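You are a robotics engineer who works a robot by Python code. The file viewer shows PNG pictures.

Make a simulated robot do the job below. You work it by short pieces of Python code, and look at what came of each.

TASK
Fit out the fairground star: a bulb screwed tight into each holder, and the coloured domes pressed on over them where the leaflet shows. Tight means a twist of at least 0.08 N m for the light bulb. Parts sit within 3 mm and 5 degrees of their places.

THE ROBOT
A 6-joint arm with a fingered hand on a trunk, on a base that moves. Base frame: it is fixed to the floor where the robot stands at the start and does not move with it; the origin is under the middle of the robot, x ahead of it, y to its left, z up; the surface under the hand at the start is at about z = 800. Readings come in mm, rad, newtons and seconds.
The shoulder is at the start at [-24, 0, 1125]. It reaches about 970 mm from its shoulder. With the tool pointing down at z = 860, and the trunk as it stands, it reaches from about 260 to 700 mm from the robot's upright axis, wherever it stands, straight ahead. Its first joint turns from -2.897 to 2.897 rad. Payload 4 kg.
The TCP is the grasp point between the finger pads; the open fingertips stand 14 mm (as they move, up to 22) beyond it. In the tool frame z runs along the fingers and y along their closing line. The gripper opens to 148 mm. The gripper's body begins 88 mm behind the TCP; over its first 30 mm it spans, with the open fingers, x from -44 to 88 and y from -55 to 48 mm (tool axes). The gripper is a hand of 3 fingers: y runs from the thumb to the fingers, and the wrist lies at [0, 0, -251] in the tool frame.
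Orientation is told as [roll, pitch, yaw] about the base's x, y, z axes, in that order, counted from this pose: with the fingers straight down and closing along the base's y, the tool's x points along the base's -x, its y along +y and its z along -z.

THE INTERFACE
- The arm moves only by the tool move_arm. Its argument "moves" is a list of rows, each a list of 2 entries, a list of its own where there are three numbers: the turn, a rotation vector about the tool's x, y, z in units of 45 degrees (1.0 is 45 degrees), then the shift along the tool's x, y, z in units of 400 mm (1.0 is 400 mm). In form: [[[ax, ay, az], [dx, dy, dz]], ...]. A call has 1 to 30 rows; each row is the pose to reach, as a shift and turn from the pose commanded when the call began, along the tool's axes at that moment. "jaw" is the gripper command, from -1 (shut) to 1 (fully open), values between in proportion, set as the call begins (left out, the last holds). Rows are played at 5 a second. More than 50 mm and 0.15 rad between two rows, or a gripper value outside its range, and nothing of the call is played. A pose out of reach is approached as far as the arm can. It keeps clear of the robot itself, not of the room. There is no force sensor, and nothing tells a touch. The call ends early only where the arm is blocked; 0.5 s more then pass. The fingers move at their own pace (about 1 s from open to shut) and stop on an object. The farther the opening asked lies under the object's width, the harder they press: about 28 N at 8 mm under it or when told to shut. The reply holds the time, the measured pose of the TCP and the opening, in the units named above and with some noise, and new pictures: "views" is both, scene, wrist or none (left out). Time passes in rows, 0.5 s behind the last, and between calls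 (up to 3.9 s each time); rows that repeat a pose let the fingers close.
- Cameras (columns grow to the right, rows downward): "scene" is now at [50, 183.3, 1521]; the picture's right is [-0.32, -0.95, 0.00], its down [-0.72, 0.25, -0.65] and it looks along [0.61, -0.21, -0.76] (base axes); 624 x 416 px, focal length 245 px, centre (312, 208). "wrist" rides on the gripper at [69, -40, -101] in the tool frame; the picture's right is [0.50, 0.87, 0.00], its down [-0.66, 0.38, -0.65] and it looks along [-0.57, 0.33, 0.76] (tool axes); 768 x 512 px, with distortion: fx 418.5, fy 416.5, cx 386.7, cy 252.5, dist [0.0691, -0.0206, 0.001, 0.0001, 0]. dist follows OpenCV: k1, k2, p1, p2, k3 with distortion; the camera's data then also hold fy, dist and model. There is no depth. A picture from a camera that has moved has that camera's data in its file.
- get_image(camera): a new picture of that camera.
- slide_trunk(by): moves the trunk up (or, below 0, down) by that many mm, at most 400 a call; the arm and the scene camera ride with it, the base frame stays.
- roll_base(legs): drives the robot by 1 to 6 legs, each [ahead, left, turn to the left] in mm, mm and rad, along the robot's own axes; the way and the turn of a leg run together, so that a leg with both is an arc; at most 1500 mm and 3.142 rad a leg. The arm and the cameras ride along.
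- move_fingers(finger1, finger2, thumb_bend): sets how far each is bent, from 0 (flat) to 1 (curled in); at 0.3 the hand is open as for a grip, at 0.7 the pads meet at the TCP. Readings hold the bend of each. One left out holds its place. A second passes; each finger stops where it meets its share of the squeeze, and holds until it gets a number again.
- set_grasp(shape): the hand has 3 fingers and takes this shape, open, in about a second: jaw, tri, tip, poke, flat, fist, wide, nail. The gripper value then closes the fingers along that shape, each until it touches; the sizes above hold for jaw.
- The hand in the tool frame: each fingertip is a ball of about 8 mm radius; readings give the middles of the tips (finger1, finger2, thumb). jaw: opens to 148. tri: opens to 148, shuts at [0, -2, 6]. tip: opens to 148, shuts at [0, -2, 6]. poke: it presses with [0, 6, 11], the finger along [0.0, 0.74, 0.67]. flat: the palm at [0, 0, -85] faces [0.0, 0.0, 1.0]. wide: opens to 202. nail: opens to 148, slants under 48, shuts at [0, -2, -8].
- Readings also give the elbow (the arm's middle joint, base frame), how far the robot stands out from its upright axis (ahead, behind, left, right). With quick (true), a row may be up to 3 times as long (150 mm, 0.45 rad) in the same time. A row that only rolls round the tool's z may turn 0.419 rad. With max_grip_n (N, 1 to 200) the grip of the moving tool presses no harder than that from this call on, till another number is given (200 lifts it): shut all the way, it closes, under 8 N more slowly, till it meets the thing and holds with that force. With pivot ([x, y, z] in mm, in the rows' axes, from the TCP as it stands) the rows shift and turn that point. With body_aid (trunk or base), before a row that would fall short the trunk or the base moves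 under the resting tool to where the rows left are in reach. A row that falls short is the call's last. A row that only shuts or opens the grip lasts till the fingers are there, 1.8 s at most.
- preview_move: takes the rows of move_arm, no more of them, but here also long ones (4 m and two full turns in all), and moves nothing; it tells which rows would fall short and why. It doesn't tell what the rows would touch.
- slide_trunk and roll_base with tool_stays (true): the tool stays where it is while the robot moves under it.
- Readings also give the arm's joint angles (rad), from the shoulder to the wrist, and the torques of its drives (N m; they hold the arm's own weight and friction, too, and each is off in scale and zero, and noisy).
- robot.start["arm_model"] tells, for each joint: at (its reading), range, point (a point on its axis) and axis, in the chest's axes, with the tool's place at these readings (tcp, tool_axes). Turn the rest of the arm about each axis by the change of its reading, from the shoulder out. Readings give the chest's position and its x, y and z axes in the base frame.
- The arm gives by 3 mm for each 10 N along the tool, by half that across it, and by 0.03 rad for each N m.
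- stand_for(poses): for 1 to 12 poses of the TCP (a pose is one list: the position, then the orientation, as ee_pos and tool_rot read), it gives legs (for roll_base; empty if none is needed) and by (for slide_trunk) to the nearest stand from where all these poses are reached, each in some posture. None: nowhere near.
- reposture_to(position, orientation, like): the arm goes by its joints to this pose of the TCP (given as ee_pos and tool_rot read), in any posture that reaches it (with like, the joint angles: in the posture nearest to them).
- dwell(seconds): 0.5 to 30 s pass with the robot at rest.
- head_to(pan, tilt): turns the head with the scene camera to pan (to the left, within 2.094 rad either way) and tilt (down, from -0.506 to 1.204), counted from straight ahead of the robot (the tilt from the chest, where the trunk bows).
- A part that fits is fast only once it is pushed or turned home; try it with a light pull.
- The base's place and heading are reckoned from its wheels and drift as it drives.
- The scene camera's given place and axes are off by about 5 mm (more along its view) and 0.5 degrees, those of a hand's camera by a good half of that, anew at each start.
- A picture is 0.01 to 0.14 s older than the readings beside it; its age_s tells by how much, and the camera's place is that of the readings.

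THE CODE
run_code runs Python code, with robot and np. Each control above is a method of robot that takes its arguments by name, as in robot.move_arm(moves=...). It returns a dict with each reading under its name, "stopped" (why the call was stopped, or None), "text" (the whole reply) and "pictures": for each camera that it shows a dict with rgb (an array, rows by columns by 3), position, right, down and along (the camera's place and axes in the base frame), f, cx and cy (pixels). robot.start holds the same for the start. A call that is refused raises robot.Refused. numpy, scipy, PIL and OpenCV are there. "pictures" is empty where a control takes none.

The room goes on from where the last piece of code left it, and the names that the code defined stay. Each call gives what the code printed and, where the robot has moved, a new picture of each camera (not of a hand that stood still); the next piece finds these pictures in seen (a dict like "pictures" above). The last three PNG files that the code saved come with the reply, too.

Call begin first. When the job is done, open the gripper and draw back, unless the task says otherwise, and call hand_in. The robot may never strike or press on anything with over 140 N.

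Request:
begin()

```text
The code runs in /workdir/runs/start0.
clock: 0.0
ee_pos: [400.6, -154.0, 1054.7]
tool_rot: [0.0, -0.001, 0.0]
opening: 147.9
shape: jaw
bend: [0.3, 0.3, 0.3]
fingertips: [[71.0, 41.1, 6.5], [-71.1, 41.5, 5.4], [-0.3, -81.9, 5.8]]
joint angles: [0.368, 0.176, 0.0, 1.88, 0.058, 0.962, -1.969]
joint torques: [0.71, -15.11, -0.17, -6.89, -0.11, 0.04, 0.28]
elbow: [118.7, -36.0, 1472.5]
trunk travel left (down, up): [-275.0, 42.0]
robot x, y, heading: [1.1, -2.2, 0.003]
stands out: [484.0, 278.0, 354.0, 260.0]
chest position: [-55.0, 1.7, 1130.1]
chest axes: [[0.9912, 0.0, -0.1322], [0.0, 1.0, 0.0], [0.1322, 0.0, 0.9912]]
head pan, tilt: [-0.33, 0.866]
at 0 s; pictures: scene, wrist
```

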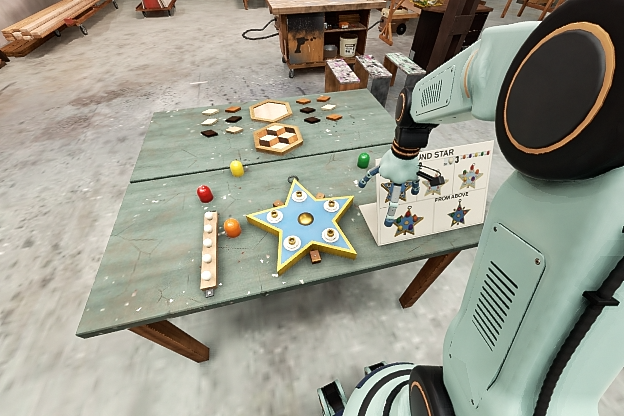

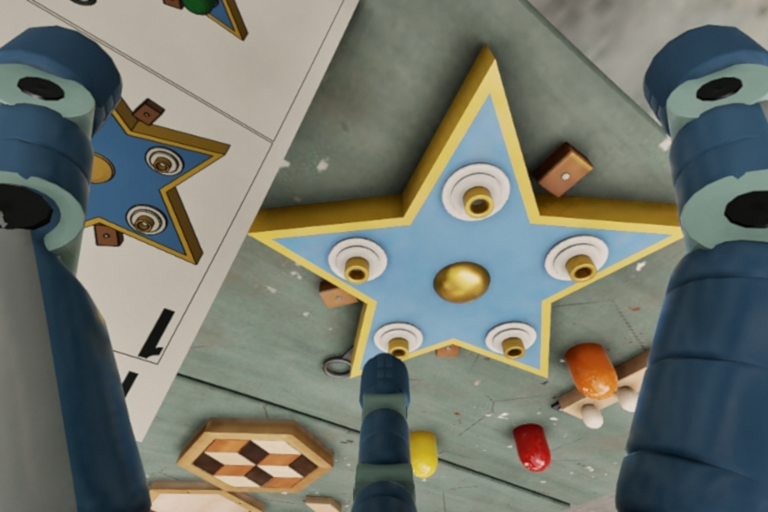

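```python
import numpy as np, cv2, json
from PIL import Image
s=robot.start
print(s.keys())
for k,v in s.items():
    if k not in('pictures','text'): print(k,v)
for c,p in s['pictures'].items():
    print(c,{k:v for k,v in p.items() if k!='rgb'})
im=s['pictures']['scene']['rgb']
Image.fromarray(im[130:310,170:510]).resize((340*4,180*4),Image.LANCZOS).save('a.png')
```

```text
dict_keys(['stopped', 'text', 'clock', 'ee_pos', 'tool_rot', 'opening', 'shape', 'bend', 'fingertips', 'joint angles', 'joint torques', 'elbow', 'trunk travel left (down, up)', 'robot x, y, heading', 'stands out', 'chest position', 'chest axes', 'head pan, tilt', 'pictures', 'arm_model'])
stopped None
clock 0.0
ee_pos [400.6, -154.0, 1054.7]
tool_rot [0.0, -0.001, 0.0]
opening 147.9
shape jaw
bend [0.3, 0.3, 0.3]
fingertips [[71.0, 41.1, 6.5], [-71.1, 41.5, 5.4], [-0.3, -81.9, 5.8]]
joint angles [0.368, 0.176, 0.0, 1.88, 0.058, 0.962, -1.969]
joint torques [0.71, -15.11, -0.17, -6.89, -0.11, 0.04, 0.28]
elbow [118.7, -36.0, 1472.5]
trunk travel left (down, up) [-275.0, 42.0]
robot x, y, heading [1.1, -2.2, 0.003]
stands out [484.0, 278.0, 354.0, 260.0]
chest position [-55.0, 1.7, 1130.1]
chest axes [[0.9912, 0.0, -0.1322], [0.0, 1.0, 0.0], [0.1322, 0.0, 0.9912]]
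head pan, tilt [-0.33, 0.866]
arm_model {'at': [0.36757, 0.17645, 0.0, 1.88042, 0.05812, 0.96133, -1.96873], 'range': [[-2.86234, 2.86234], [-1.46608, 2.05949], [0.0, 0.0], [0.03491, 2.56563], [-2.86234, 2.86234], [-2.00713, 2.00713], [-3.00197, 3.00197]], 'point': [[30.0, 0.0, -167.5], [30.0, 0.0, 0.0], [48.4, -7.1, 110.6], [126.2, -37.1, 361.9], [234.1, -78.6, 343.9], [428.0, -153.3, 234.1], [437.3, -153.3, 164.7]], 'axis': [[0.0, 0.0, -1.0], [0.3594, 0.9332, 0.0], [0.0, 0.0, 0.0], [0.3594, 0.9332, 0.0], [0.8251, -0.3177, -0.4672], [0.3841, 0.9219, 0.0513], [0.1325, 0.0, -0.9912]], 'slides': [False, False, False, False, False, False, False], 'tcp': [461.2, -153.3, -14.4], 'tool_axes': [[-0.9912, -0.0001, -0.1325], [-0.0001, 1.0, 0.0], [0.1325, 0.0, -0.9912]]}
scene {'position': array([  50. ,  183.3, 1521. ]), 'right': array([-0.3247, -0.9458,  0.    ]), 'down': array([-0.7208,  0.2474, -0.6475]), 'along': array([ 0.6124, -0.2103, -0.762 ]), 'f': 244.6, 'cx': 312.0, 'cy': 208.0, 'age_s': 0.038}
wrist {'position': array([ 332.4, -191.7, 1155. ]), 'right': array([-5.002e-01,  8.660e-01, -3.000e-04]), 'down': array([0.655 , 0.3785, 0.654 ]), 'along': array([ 0.5664,  0.3269, -0.7565]), 'f': 418.5, 'cx': 386.7, 'cy': 252.5, 'fy': 416.5, 'dist': array([ 0.0691, -0.0206,  0.001 ,  0.0001,  0.    ]), 'model': 'radial', 'age_s': 0.047}
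at 0 s; pictures: a.png
```

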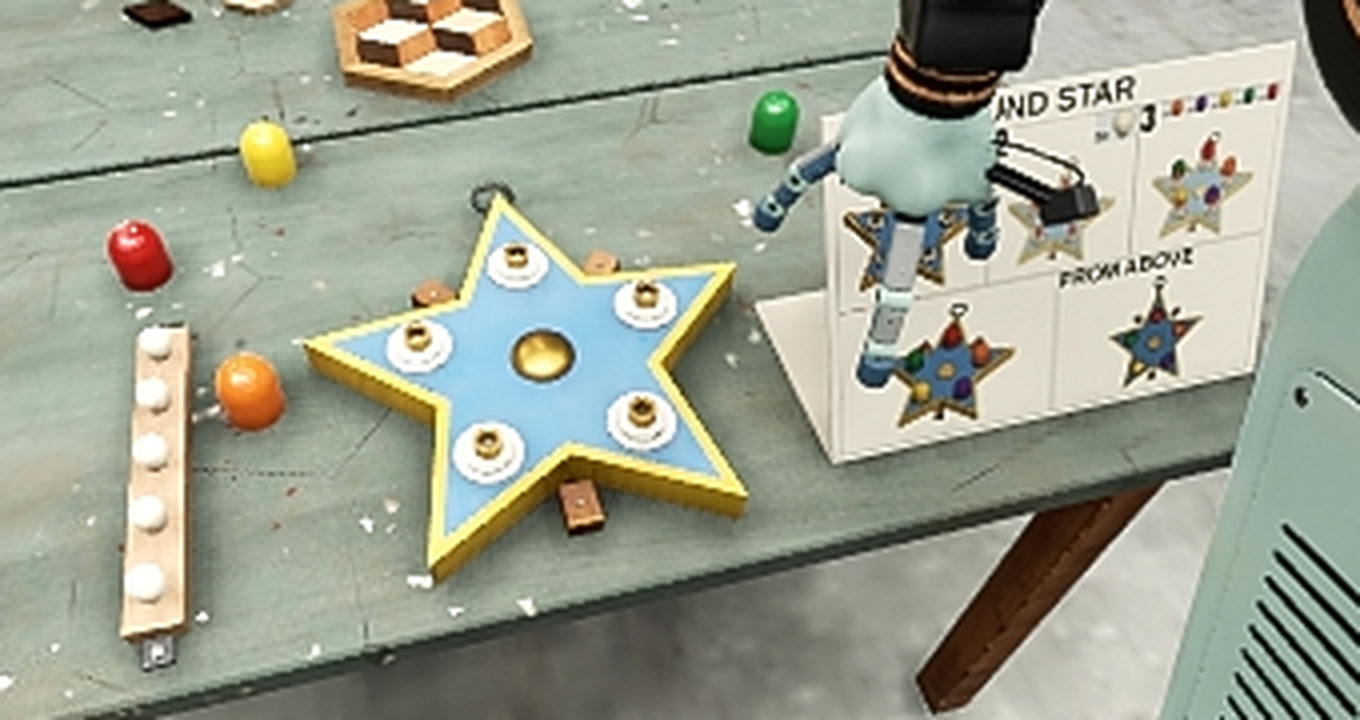

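```python
from scipy.spatial.transform import Rotation as Rot
R0=np.diag([-1.,1,-1])
def rpy2R(r): return Rot.from_euler('xyz',r).as_matrix()@R0
def R2rpy(R): return Rot.from_matrix(R@R0.T).as_euler('xyz')
def ray(p,u,v):
    if p.get('dist') is not None:
        K=np.array([[p['f'],0,p['cx']],[0,p.get('fy',p['f']),p['cy']],[0,0,1]])
        x,y=cv2.undistortPoints(np.array([[[u,v]]],float),K,np.array(p['dist'],float))[0,0]
    else:
        x=(u-p['cx'])/p['f'];y=(v-p['cy'])/p['f']
    d=np.array(p['right'])*x+np.array(p['down'])*y+np.array(p['along'])
    return np.array(p['position'],float),d/np.linalg.norm(d)
def hit(p,u,v,z):
    o,d=ray(p,u,v); return o+d*(z-o[2])/d[2]
def proj(p,P):
    P=np.atleast_2d(np.array(P,float))-np.array(p['position'])
    c=np.stack([P@p['right'],P@p['down'],P@p['along']],1)
    x=c[:,0]/c[:,2];y=c[:,1]/c[:,2]
    if p.get('dist') is not None:
        k1,k2,p1,p2,k3=p['dist'];r2=x*x+y*y;f=1+k1*r2+k2*r2**2+k3*r2**3
        x,y=x*f+2*p1*x*y+p2*(r2+2*x*x),y*f+p1*(r2+2*y*y)+2*p2*x*y
    return np.stack([x*p['f']+p['cx'],y*p.get('fy',p['f'])+p['cy']],1)
def tri(obs):
    A=np.zeros((3,3));b=np.zeros(3)
    for p,u,v in obs:
        o,d=ray(p,u,v);M=np.eye(3)-np.outer(d,d);A+=M;b+=M@o
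    X=np.linalg.solve(A,b)
    return X,[ (proj(p,X)[0]-[u,v]).round(1) for p,u,v in obs]
def crop(p,x0,y0,x1,y1,sc,name):
    im=p['rgb'] if isinstance(p,dict) else p
    Image.fromarray(im[y0:y1,x0:x1]).resize((int((x1-x0)*sc),int((y1-y0)*sc)),Image.BICUBIC).save(name)
np.set_printoptions(precision=3,suppress=True,linewidth=160)
sc=s['pictures']['scene']; wr=s['pictures']['wrist']
for n,(u,v,z) in dict(h_top=(299,194,845),h_r=(331.5,203,845),h_br=(330.5,232,845),h_bl=(292,240,845),h_l=(274,213,845),red=(205,194,820),orange=(232.5,228,820),yellow=(237,168.5,820),green=(363.5,160.5,820),b1=(208.5,215.5,840),b5=(206,275.5,840),lf_bl=(379,246,800),lf_br=(484,223,800),lf_back=(358.5,205,800),tabfl=(76,334,800)).items():
    print(n,hit(sc,u,v,z))
for n,(a,b) in dict(h_top=((299,194),(398,348)),h_r=((331.5,203),(357,268)),h_br=((330.5,232),(479,204)),h_bl=((292,240),(581,268)),h_l=((274,213),(513,348)),red=((205,194),(532,448)),orange=((232.5,228),(592,371))).items():
    print(n,tri([(sc,*a),(wr,*b)]))
```

```text
h_top [675.621  20.867 845.   ]
h_r [592.82  -79.203 845.   ]
h_br [473.45  -27.607 845.   ]
h_bl [484.84  102.983 845.   ]
h_l [615.147 132.456 845.   ]
red [819.42  366.328 820.   ]
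orange [616.858 284.228 820.   ]
yellow [933.251 225.686 820.   ]
green [ 803.61 -320.73  820.  ]
b1 [683.825 355.316 840.   ]
b5 [451.208 377.204 840.   ]
lf_bl [ 393.936 -176.898  800.   ]
lf_br [ 355.657 -590.308  800.   ]
lf_back [ 584.984 -192.601  800.   ]
tabfl [414.849 729.335 800.   ]
h_top (array([671.714,  21.94 , 855.816]), [array([-0.1, -1.2]), array([ 1.9, -3.5])])
h_r (array([588.649, -76.654, 852.851]), [array([-0.1, -0.5]), array([ 0.7, -1.5])])
h_br (array([466.725, -23.499, 858.11 ]), [array([-0.2, -0.4]), array([ 0.5, -1.5])])
h_bl (array([476.778, 104.776, 859.613]), [array([-0.1, -0.3]), array([ 0.5, -1.1])])
h_l (array([604.897, 133.391, 859.683]), [array([-0.1, -0.5]), array([ 0.6, -1.3])])
red (array([813.452, 362.748, 833.341]), [array([-0.1, -1.6]), array([ 1.6, -3.4])])
orange (array([613.133, 282.783, 831.371]), [array([-0.2, -1.2]), array([ 1.4, -3. ])])
at 0 s; pictures: none, as the robot has not moved
```

```python
print(tri([(sc,375.5,159),(wr,142,441)]))
class St: pass
S=St(); S.p=np.array(s['ee_pos'],float); S.R=rpy2R([0,0,0]); S.last=s
def sync(r=None):
    r=r or S.last
    S.p=np.array(r['ee_pos'],float); S.R=rpy2R(r['tool_rot'])
def brief(r):
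    print('t',r['clock'],'pos',r['ee_pos'],'rot',r['tool_rot'],'open',r['opening'],'q',r['joint angles'],'stopped',r['stopped'])
def rows_for(poses,p0=None,Rr=None):
    p0=S.p if p0 is None else p0; Rr=S.R if Rr is None else Rr
    return [[(Rot.from_matrix(Rr.T@R).as_rotvec()/(np.pi/4)).tolist(),(Rr.T@(np.array(p)-p0)/400).tolist()] for p,R in poses]
def interp(p0,Ra,p1,Rb,step=40,astep=0.13):
    rv=Rot.from_matrix(Ra.T@Rb).as_rotvec()
    n=int(max(1,np.ceil(np.linalg.norm(p1-p0)/step),np.ceil(np.linalg.norm(rv)/astep)))
    return [(p0+(p1-p0)*i/n,Ra@Rot.from_rotvec(rv*i/n).as_matrix()) for i in range(1,n+1)]
def play(poses,views=None,quiet=False,**kw):
    for i in range(0,len(poses),30):
        ch=poses[i:i+30]
        k=dict(kw)
        if views and i+30>=len(poses): k['views']=views
        r=robot.move_arm(moves=rows_for(ch),**k)
        S.last=r
        S.p,S.R=np.array(ch[-1][0],float),ch[-1][1]
        if r['stopped']:
            print('STOPPED',r['text']); sync(r); break
    if not quiet: brief(r)
    return r
def goto(p=None,R=None,step=40,astep=0.13,hold=0,**kw):
    p=S.p.copy() if p is None else np.array(p,float); R=S.R if R is None else R
    ps=interp(S.p,S.R,p,R,step,astep); ps+= [ps[-1]]*hold
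    return play(ps,**kw)
r=goto([400,-100,1120])
r=goto([400,60,1120])
print(r['text'])
r=robot.head_to(pan=-0.95,tilt=0.75)
print(r['text'])
crop(r['pictures']['scene'],200,110,440,300,5,'a.png')
```

```text
(array([ 542.682, -188.545, 1063.43 ]), [array([ 0.9, -1.6]), array([12. , -9.5])])
t 1.1 pos [400.9, -101.3, 1118.7] rot [-0.002, -0.001, 0.0] open 147.9 q [0.255, 0.063, 0.0, 1.829, 0.035, 1.121, -1.838] stopped None
t 2.5 pos [400.3, 60.1, 1120.4] rot [-0.005, 0.001, 0.0] open 147.9 q [-0.154, 0.04, 0.0, 1.854, -0.028, 1.117, -1.405] stopped None
clock: 2.5
ee_pos: [400.3, 60.1, 1120.4]
tool_rot: [-0.005, 0.001, 0.0]
opening: 147.9
shape: jaw
bend: [0.3, 0.3, 0.3]
fingertips: [[71.0, 41.1, 6.5], [-71.1, 41.5, 5.4], [-0.3, -81.9, 5.8]]
joint angles: [-0.154, 0.04, 0.0, 1.854, -0.028, 1.117, -1.405]
joint torques: [0.24, -13.6, 0.29, -7.33, -0.08, -0.07, 0.19]
elbow: [76.6, 6.6, 1486.7]
joints allow a turn about the tool's z of: [4.363, -1.571]
trunk travel left (down, up): [-275.0, 42.0]
robot x, y, heading: [1.1, -2.2, 0.003]
stands out: [483.0, 278.0, 354.0, 260.0]
chest position: [-55.0, 1.7, 1130.1]
chest axes: [[0.9912, -0.0001, -0.1322], [0.0001, 1.0, 0.0], [0.1322, 0.0, 0.9912]]
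head pan, tilt: [-0.33, 0.866]
clock: 3.9
ee_pos: [400.4, 60.3, 1120.0]
tool_rot: [0.001, 0.0, 0.0]
opening: 147.9
shape: jaw
bend: [0.3, 0.3, 0.3]
fingertips: [[71.0, 41.1, 6.5], [-71.1, 41.5, 5.4], [-0.3, -81.9, 5.8]]
joint angles: [-0.152, 0.04, 0.0, 1.854, -0.023, 1.115, -1.41]
joint torques: [0.24, -13.2, -0.23, -7.44, -0.08, -0.01, 0.17]
elbow: [76.6, 6.6, 1486.7]
trunk travel left (down, up): [-275.0, 42.0]
robot x, y, heading: [1.1, -2.2, 0.003]
stands out: [483.0, 278.0, 353.0, 260.0]
chest position: [-55.0, 1.7, 1130.1]
chest axes: [[0.9912, 0.0, -0.1322], [0.0, 1.0, 0.0], [0.1322, 0.0, 0.9912]]
head pan, tilt: [-0.949, 0.749]
at 4 s; pictures: scene, wrist, a.png
```

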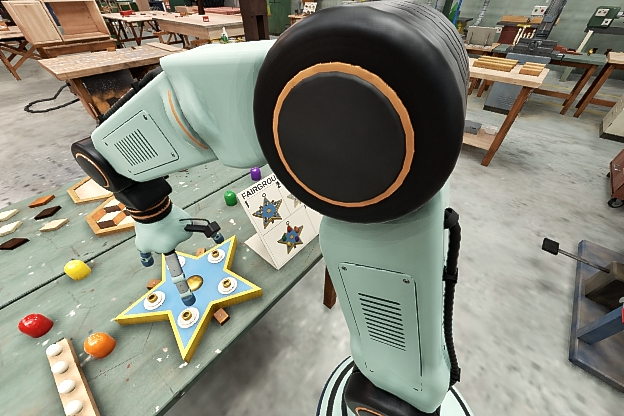

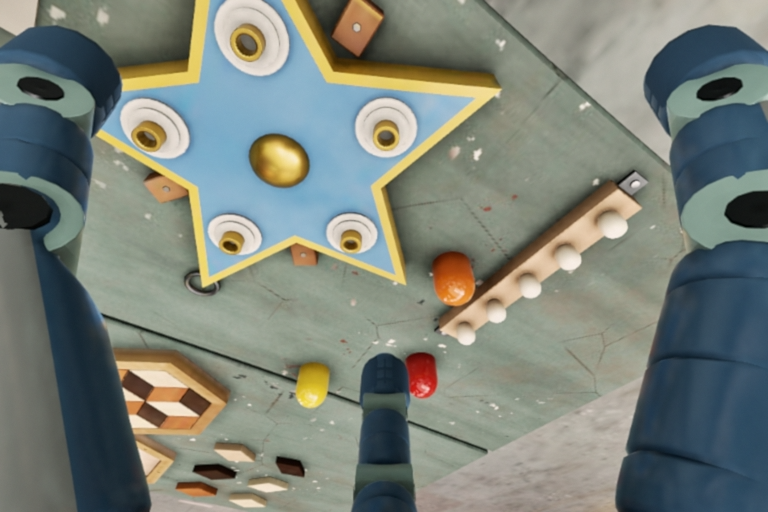

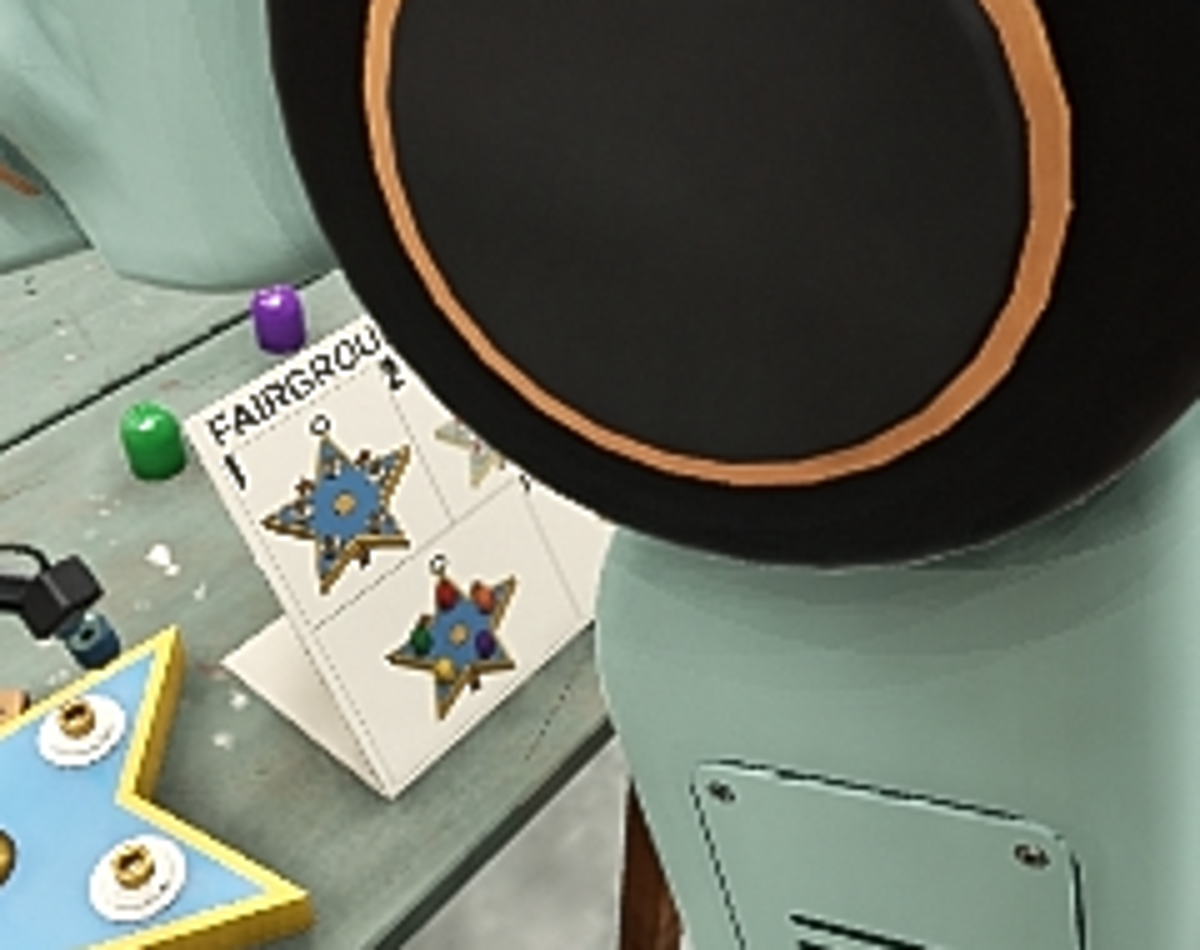

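```python
sc2=r['pictures']['scene']
print(hit(sc2,255.7,174,825),hit(sc2,230.5,198.3,825))
def Ry(yaw): return rpy2R([0,0,yaw])
w1=seen['wrist']
r=goto([360,-120,1130],Ry(-0.3))
r=goto([300,-370,1110],Ry(-0.6),views='wrist')
w2=r['pictures']['wrist']
crop(w2,0,0,768,512,2,'a.png')
```

```text
[ 838.663 -518.688  825.   ] [ 795.816 -320.87   825.   ]
t 5.3 pos [363.4, -122.2, 1131.1] rot [0.001, 0.002, -0.302] open 147.9 q [0.337, -0.017, 0.0, 1.902, 0.049, 1.133, -1.623] stopped None
t 7.2 pos [298.4, -365.5, 1107.0] rot [0.004, -0.002, -0.605] open 147.9 q [0.904, 0.248, 0.0, 1.667, 0.119, 1.147, -1.916] stopped None
at 7 s; pictures: scene, wrist, a.png
```

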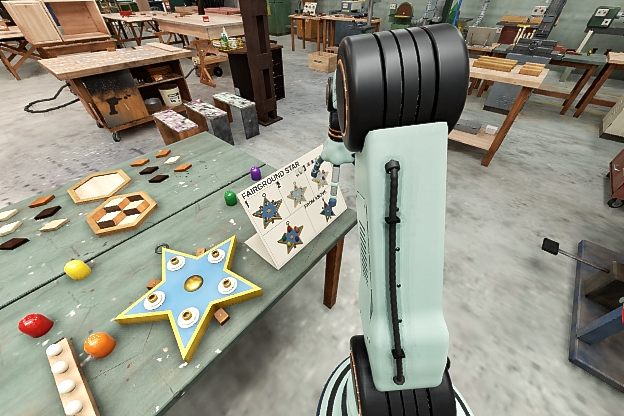

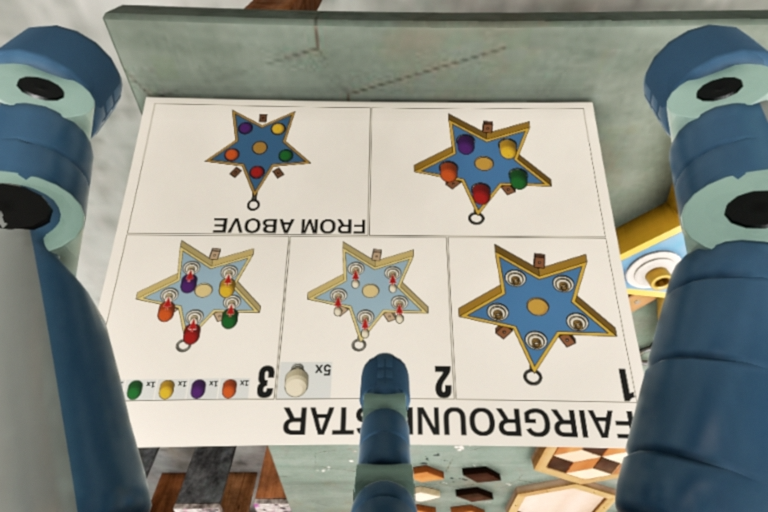

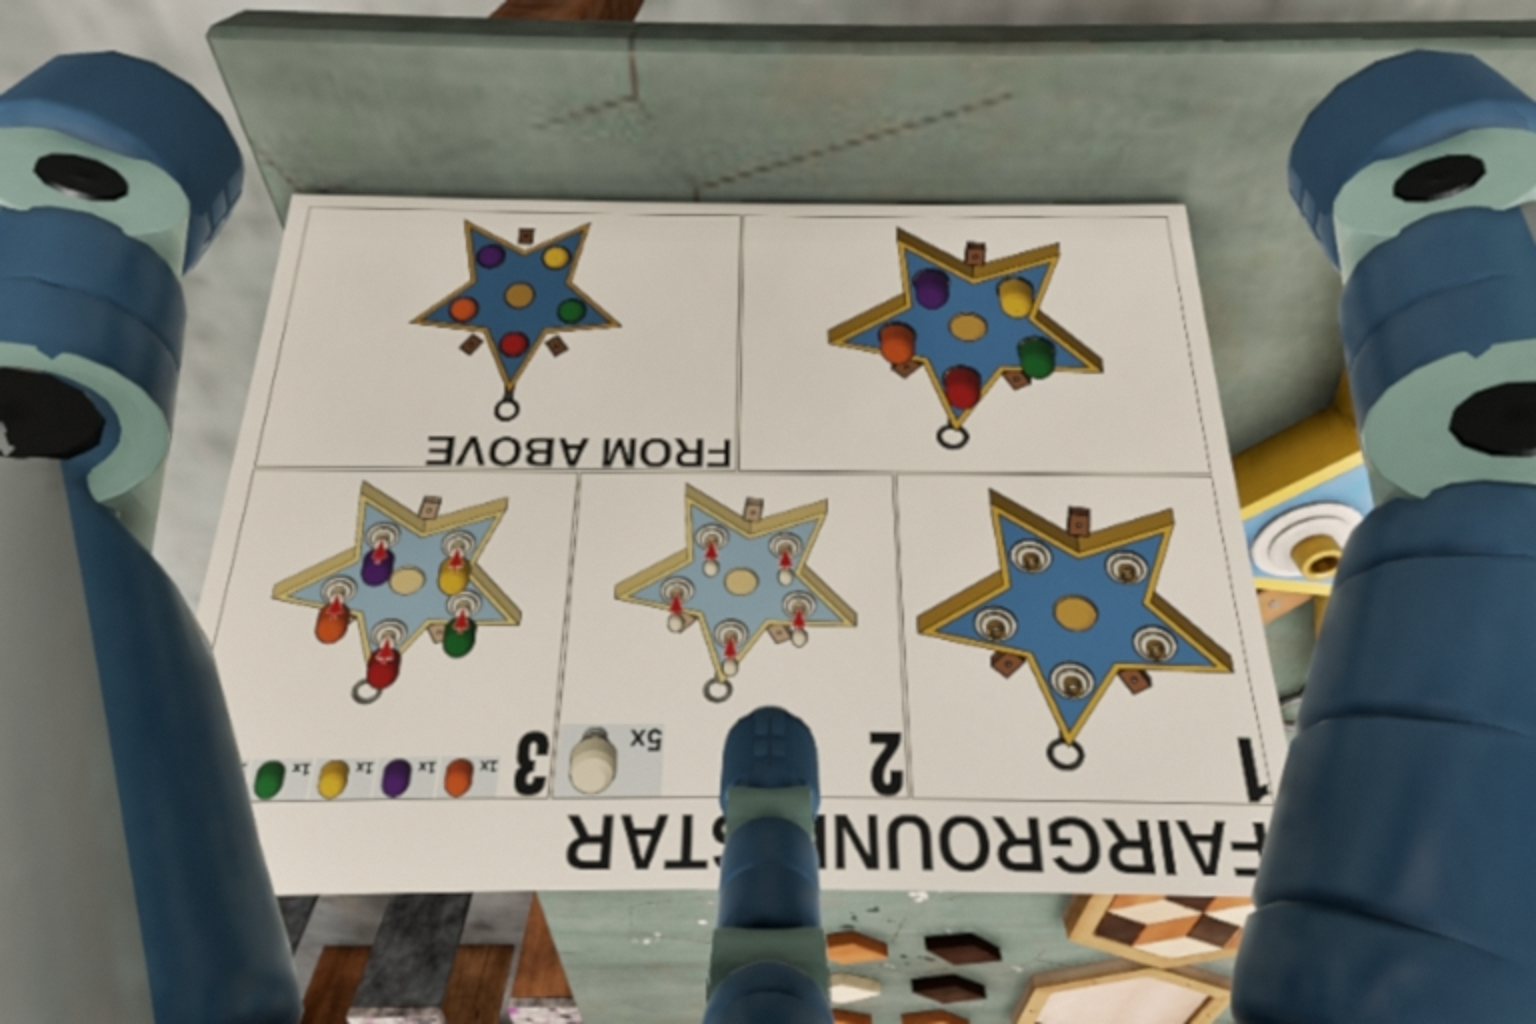

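```python
crop(np.ascontiguousarray(w2['rgb'][::-1,::-1]),400,100,660,410,4,'b.png')
r=goto([340,-120,1130],Ry(-0.3))
r=goto([450,150,1080],Ry(0.0))
robot.head_to(pan=0.0,tilt=0.9)
r=goto([480,330,950],Ry(0.0),hold=3,views='both')
w3=r['pictures']['wrist']
crop(w3,130,80,640,420,3,'a.png')
```

```text
t 9.1 pos [341.6, -120.6, 1128.1] rot [-0.005, 0.002, -0.303] open 147.9 q [0.346, -0.068, 0.0, 1.972, 0.045, 1.115, -1.632] stopped None
t 11.1 pos [451.1, 149.4, 1079.4] rot [-0.003, -0.001, -0.001] open 147.9 q [-0.328, 0.257, 0.0, 1.677, -0.052, 1.084, -1.222] stopped None
t 14.5 pos [481.8, 328.3, 947.8] rot [-0.003, -0.003, -0.001] open 147.9 q [-0.59, 0.689, 0.0, 1.361, -0.091, 0.983, -0.934] stopped None
at 15 s; pictures: scene, wrist, b.png, a.png
```

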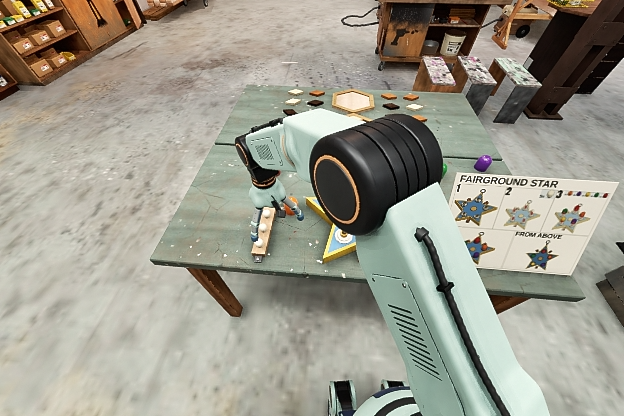

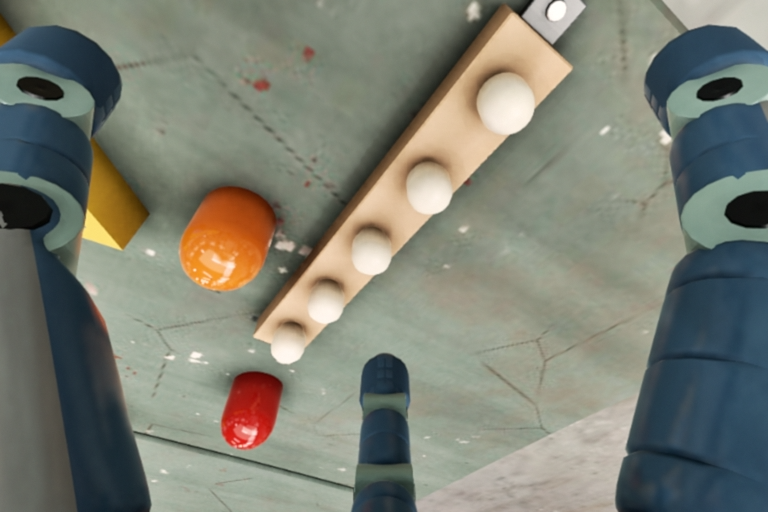

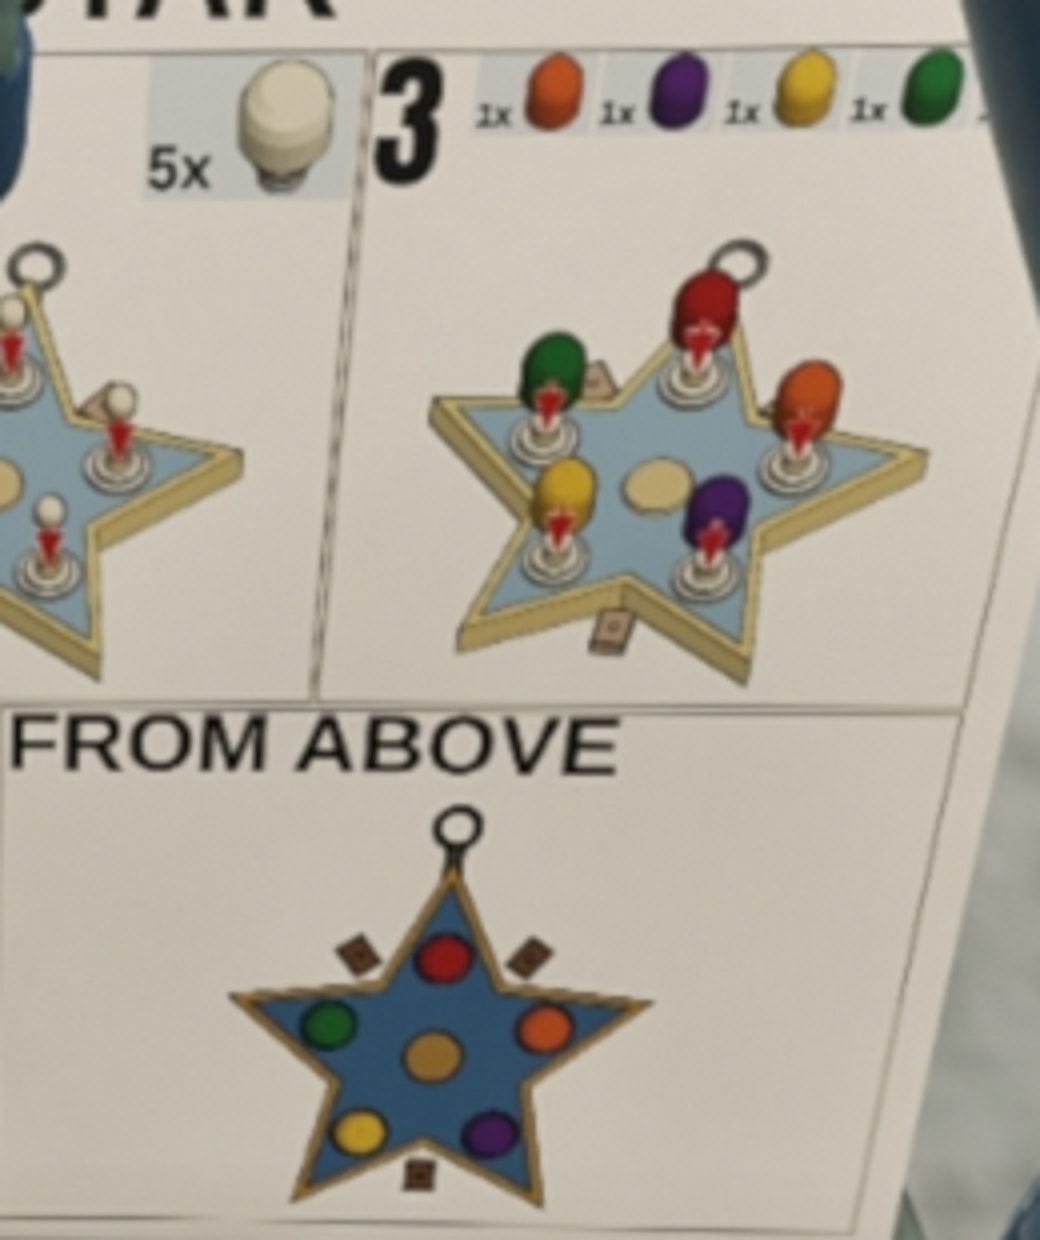

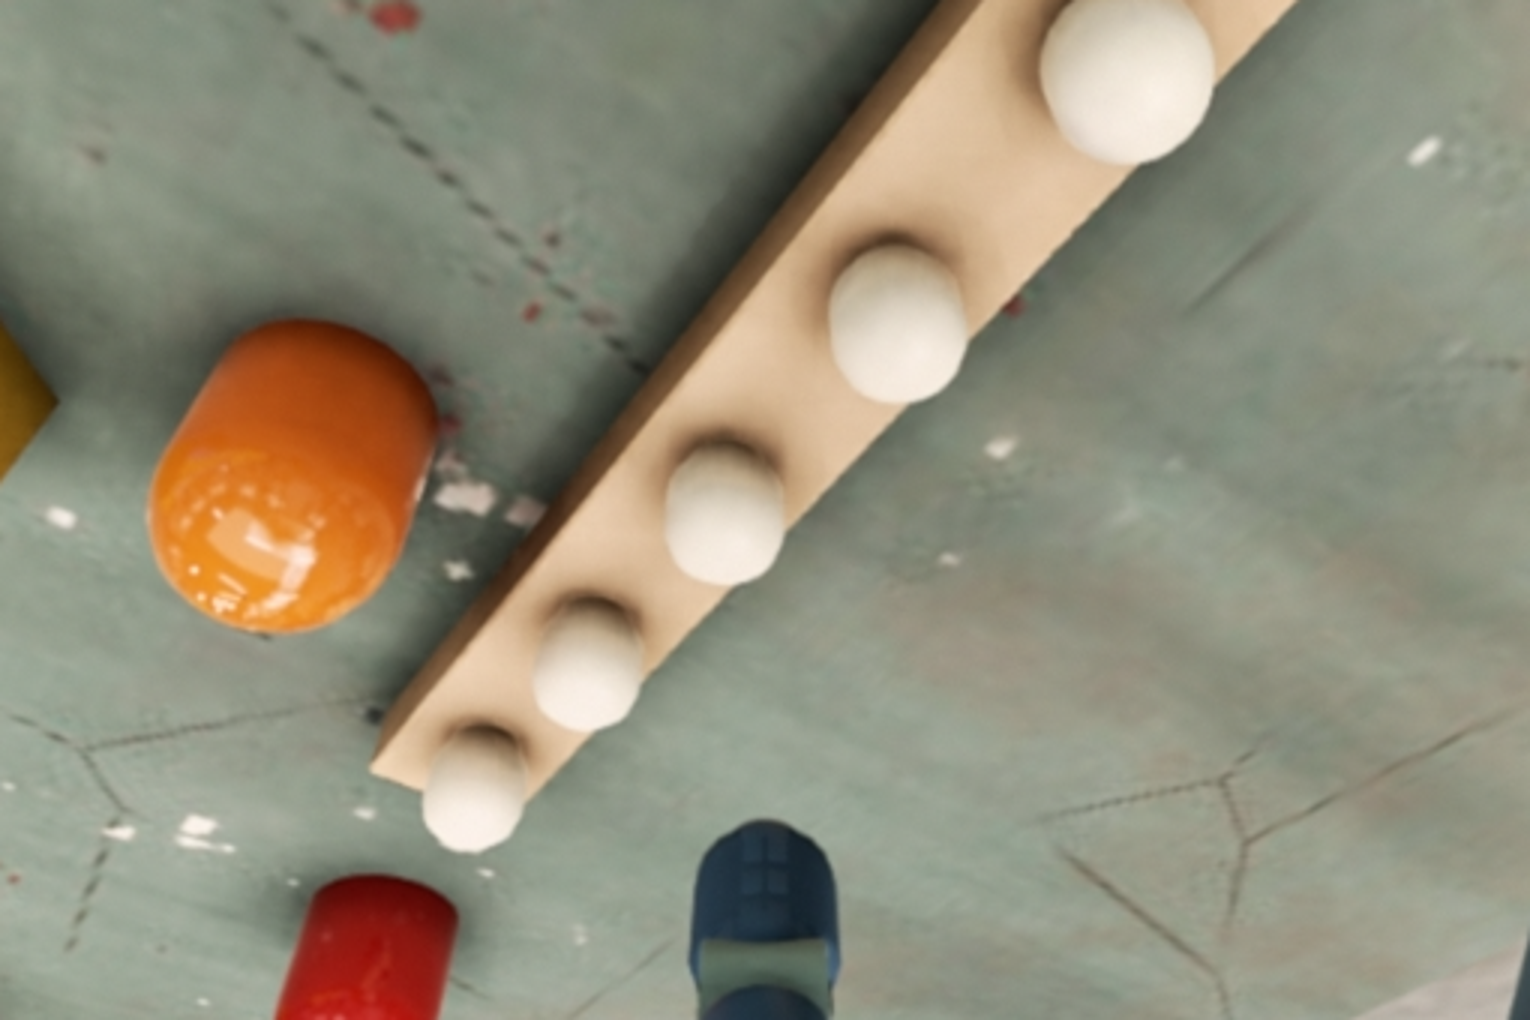

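```python
for i in range(6):
    r=robot.get_image(camera='wrist')
    p=r['pictures']['wrist']
    print(r.get('clock'),r.get('ee_pos'),r.get('tool_rot'),p['position'],p['along'],p['right'],r.get('joint angles'),r.get('joint torques'))
print(r['text'])
for i in range(4):
    r=robot.dwell(seconds=0.5); brief(r); print(r['joint torques'],r['chest position'],r['robot x, y, heading'])
```

```text
None None None [ 413.2  290.4 1048.8] [ 0.568  0.326 -0.756] [-0.499  0.866 -0.002] None None
None None None [ 413.2  290.4 1048.8] [ 0.568  0.326 -0.756] [-0.499  0.866 -0.002] None None
None None None [ 413.2  290.4 1048.8] [ 0.568  0.326 -0.756] [-0.499  0.866 -0.002] None None
None None None [ 413.2  290.4 1048.8] [ 0.568  0.326 -0.756] [-0.499  0.866 -0.002] None None
None None None [ 413.2  290.4 1048.8] [ 0.568  0.326 -0.756] [-0.499  0.866 -0.002] None None
None None None [ 413.2  290.4 1048.8] [ 0.568  0.326 -0.756] [-0.499  0.866 -0.002] None None
taken
t 15.0 pos [481.8, 328.1, 947.9] rot [-0.001, -0.003, -0.001] open 147.9 q [-0.59, 0.688, 0.0, 1.361, -0.091, 0.981, -0.934] stopped None
[-1.45, -23.65, 0.13, -6.98, -0.17, 0.08, 0.13] [-54.9, 1.7, 1130.1] [1.1, -2.2, 0.003]
t 15.5 pos [481.8, 328.1, 948.0] rot [-0.001, -0.003, -0.001] open 147.9 q [-0.59, 0.688, 0.0, 1.361, -0.091, 0.983, -0.934] stopped None
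[-1.08, -23.52, 0.18, -7.04, -0.17, 0.06, 0.17] [-55.0, 1.7, 1130.1] [1.1, -2.2, 0.003]
t 16.0 pos [481.8, 328.1, 948.0] rot [-0.001, -0.003, -0.001] open 147.9 q [-0.59, 0.688, 0.0, 1.361, -0.091, 0.983, -0.934] stopped None
[-1.23, -23.67, 0.02, -6.82, -0.15, 0.1, 0.16] [-55.0, 1.7, 1130.1] [1.1, -2.2, 0.003]
t 16.6 pos [481.8, 328.1, 948.0] rot [-0.001, -0.003, -0.001] open 147.9 q [-0.59, 0.688, 0.0, 1.361, -0.091, 0.983, -0.934] stopped None
[-0.84, -23.05, -0.05, -6.66, -0.12, -0.02, 0.17] [-55.0, 1.7, 1130.1] [1.1, -2.2, 0.003]
at 17 s; pictures: scene, wrist
```

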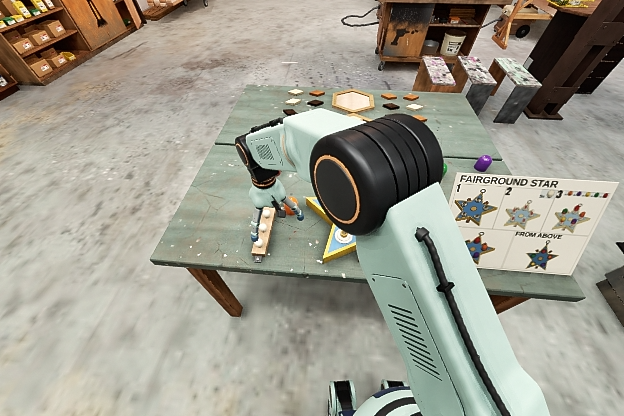

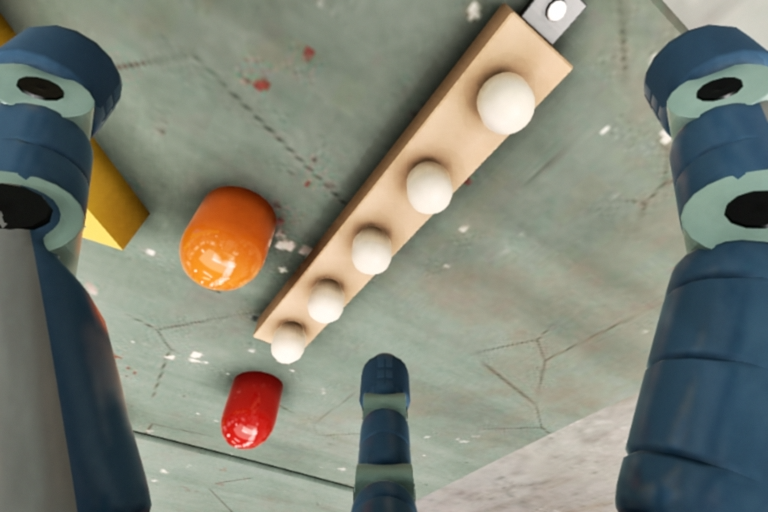

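```python
sync(r)
V=[]
def snap(tag=None):
    r=robot.dwell(seconds=0.5); S.last=r
    p=robot.get_image(camera='wrist')['pictures']['wrist']
    p=dict(p); p['ee']=np.array(r['ee_pos']); p['R']=rpy2R(r['tool_rot']); p['tag']=tag; p['base']=r['robot x, y, heading']
    V.append(p); return p
def Rt(yaw,tilt=0):
    # tilt about camera's right axis; positive = camera looks more straight down
    ax=np.array([0.5,0.866,0])
    return Ry(yaw)@Rot.from_rotvec(ax*tilt).as_matrix()
print(Rt(0,0.3)@np.array([-0.57,0.33,0.76]))
snap('rack0')
r=goto([480,200,1000],Ry(0)); snap()
r=goto([480,-10,990],Ry(0)); snap()
r=goto([545,10,990],Ry(1.1)); snap()
r=goto([520,110,990],Ry(-1.4)); snap()
r=goto([600,110,990],Ry(-2.6)); snap()
r=goto([630,30,990],Ry(-3.7)); snap()
def sheet(ps,name,cols=2,sc=1):
    ims=[p['rgb'] if isinstance(p,dict) else p for p in ps]
    while len(ims)%cols: ims.append(np.zeros_like(ims[0]))
    im=np.vstack([np.hstack(ims[i:i+cols]) for i in range(0,len(ims),cols)])
    Image.fromarray(im).resize((int(im.shape[1]*sc),int(im.shape[0]*sc)),Image.BICUBIC).save(name)
sheet(V[1:],'a.png')
```

```text
[ 0.35   0.203 -0.921]
t 18.3 pos [481.2, 201.3, 1000.7] rot [0.0, -0.005, -0.001] open 147.9 q [-0.394, 0.459, 0.0, 1.593, -0.061, 0.962, -1.145] stopped None
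t 20.4 pos [477.9, -8.4, 991.2] rot [0.005, 0.005, 0.0] open 147.9 q [0.021, 0.372, 0.0, 1.765, 0.009, 0.878, -1.597] stopped None
t 23.1 pos [544.9, 11.5, 989.8] rot [0.003, -0.002, 1.105] open 147.9 q [-0.021, 0.527, 0.0, 1.487, 0.0, 0.997, -2.655] stopped None
t 28.0 pos [518.8, 112.8, 992.2] rot [0.0, 0.001, -1.403] open 147.9 q [-0.211, 0.492, 0.0, 1.555, -0.033, 0.965, 0.061] stopped None
t 30.8 pos [597.6, 112.8, 990.9] rot [-0.007, -0.002, -2.6] open 147.9 q [-0.183, 0.702, 0.0, 1.162, -0.019, 1.15, 1.218] stopped None
t 33.4 pos [630.7, 32.3, 990.9] rot [-0.002, -0.002, 2.583] open 147.9 q [-0.051, 0.777, 0.0, 1.018, -0.005, 1.216, 2.18] stopped None
at 34 s; pictures: scene, wrist, a.png
```

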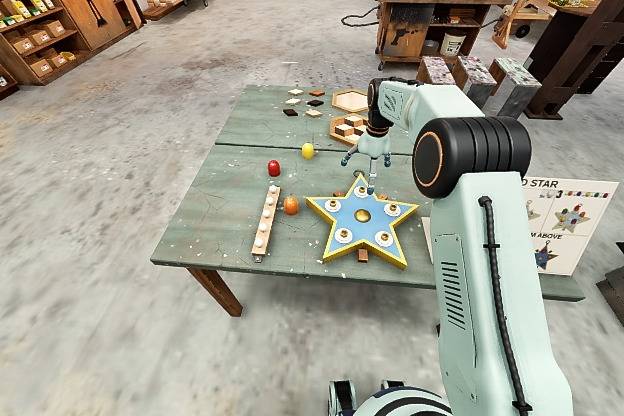

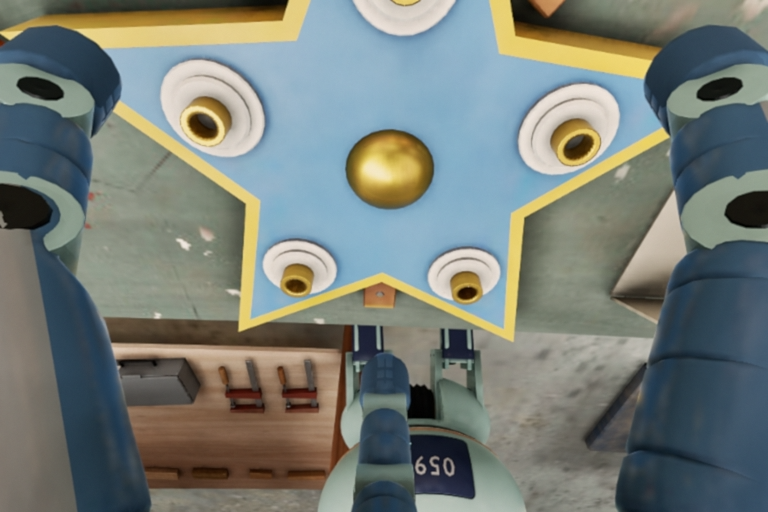

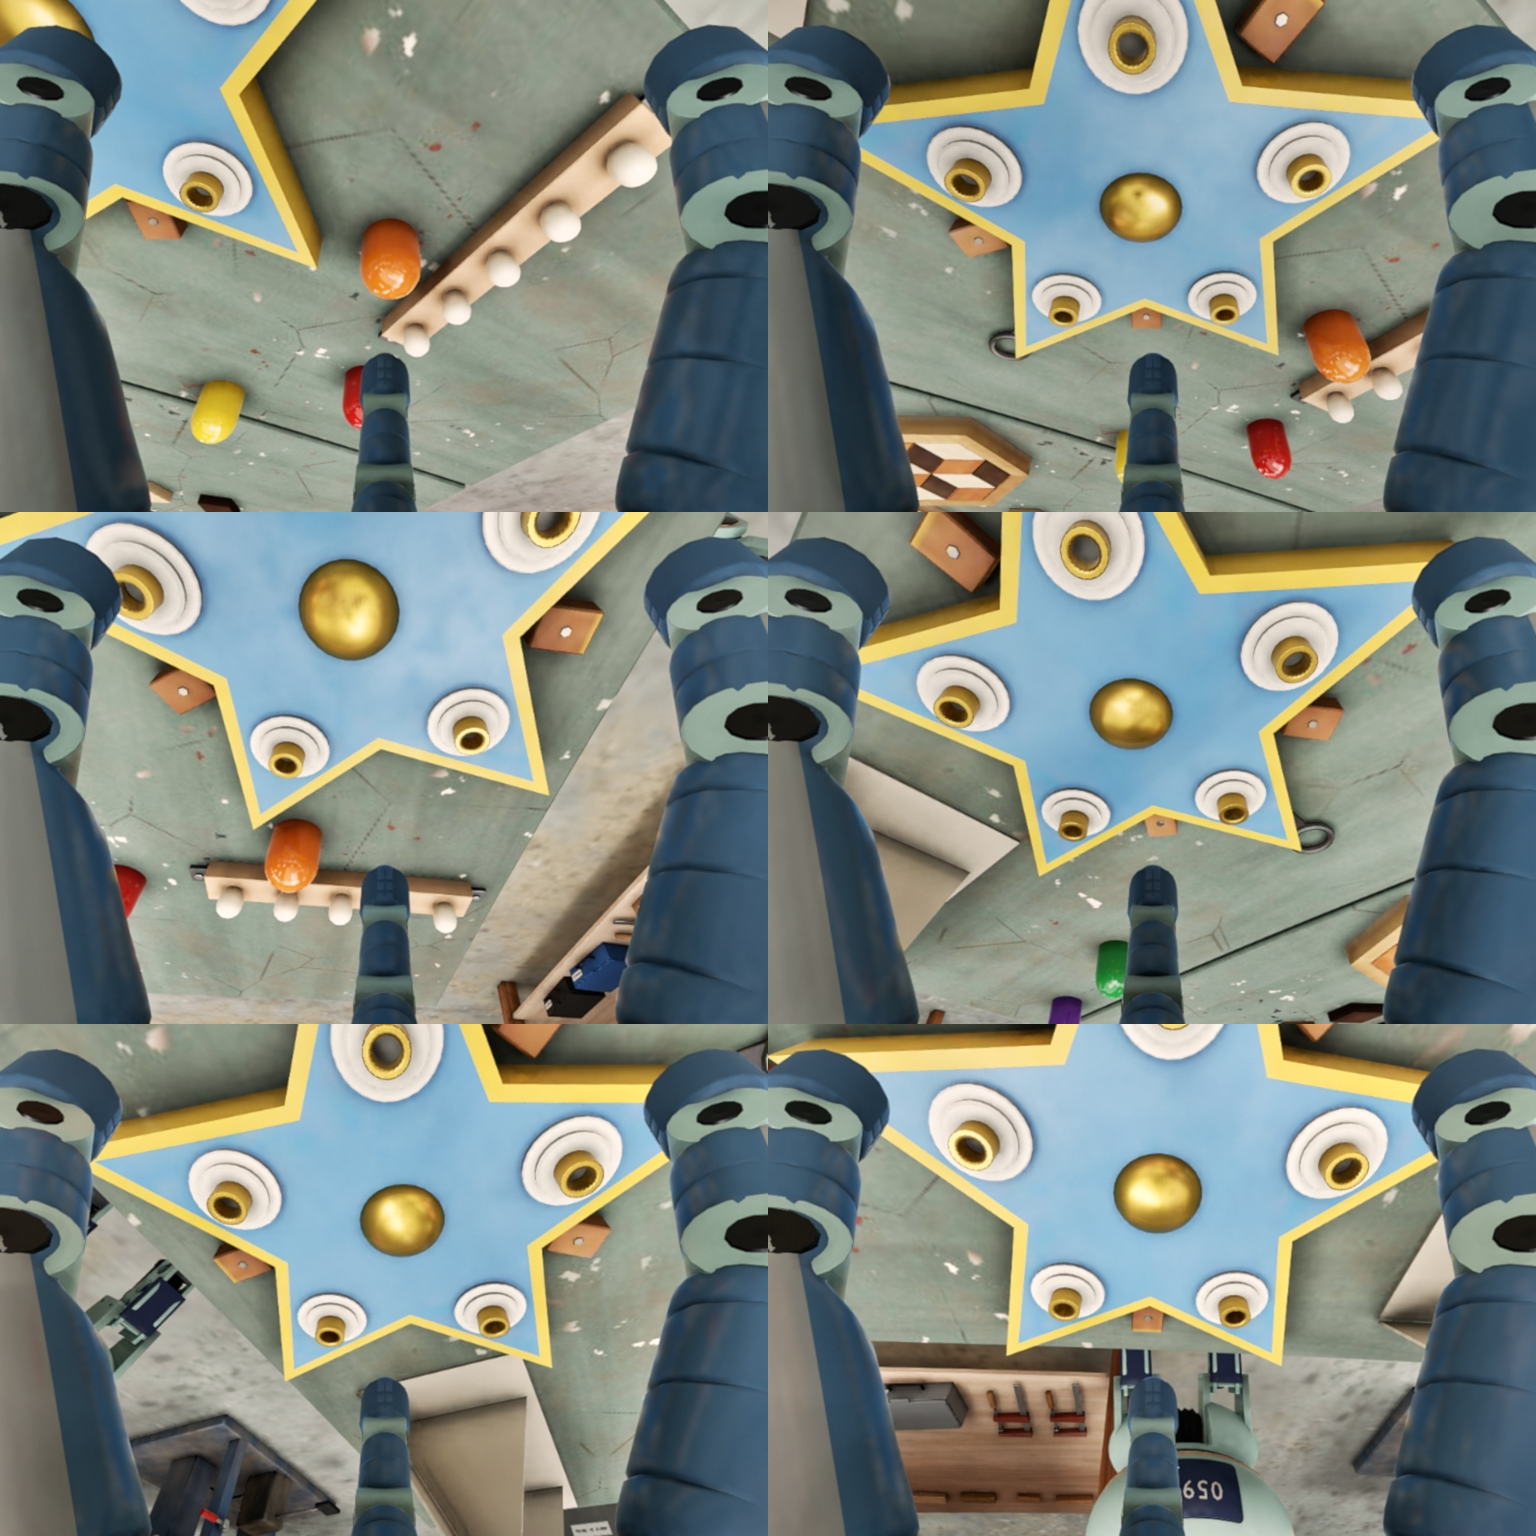

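```python
r=goto([590,60,1000],Ry(-2.4))
r=goto([560,60,1000],Rt(-1.2,0.45)); snap()
r=goto([520,30,1000],Rt(0,0.5)); snap()
r=goto([470,0,960],Rt(0,-0.2)); snap()
r=goto([500,10,930],Rt(0,0)); snap()
sheet(V[-4:],'a.png')
```

```text
t 36.6 pos [590.5, 62.3, 1000.9] rot [-0.003, -0.009, -2.394] open 147.9 q [-0.106, 0.648, 0.0, 1.232, -0.019, 1.134, 0.939] stopped None
t 39.0 pos [559.3, 61.8, 1002.0] rot [-0.236, 0.383, -1.244] open 147.9 q [0.009, 0.836, 0.0, 0.939, 0.271, 1.593, -0.424] stopped None
t 41.9 pos [519.4, 34.0, 1001.0] rot [-0.263, 0.434, -0.052] open 147.9 q [-0.147, 0.799, 0.0, 1.035, -0.195, 1.649, -1.395] stopped None
t 44.0 pos [470.9, 1.6, 962.1] rot [0.102, -0.176, -0.008] open 147.9 q [0.052, 0.319, 0.0, 1.979, 0.222, 0.552, -1.801] stopped None
t 45.3 pos [500.9, 11.2, 928.9] rot [-0.005, 0.0, -0.004] open 147.9 q [-0.024, 0.515, 0.0, 1.721, -0.012, 0.775, -1.534] stopped None
at 46 s; pictures: scene, wrist, a.png
```

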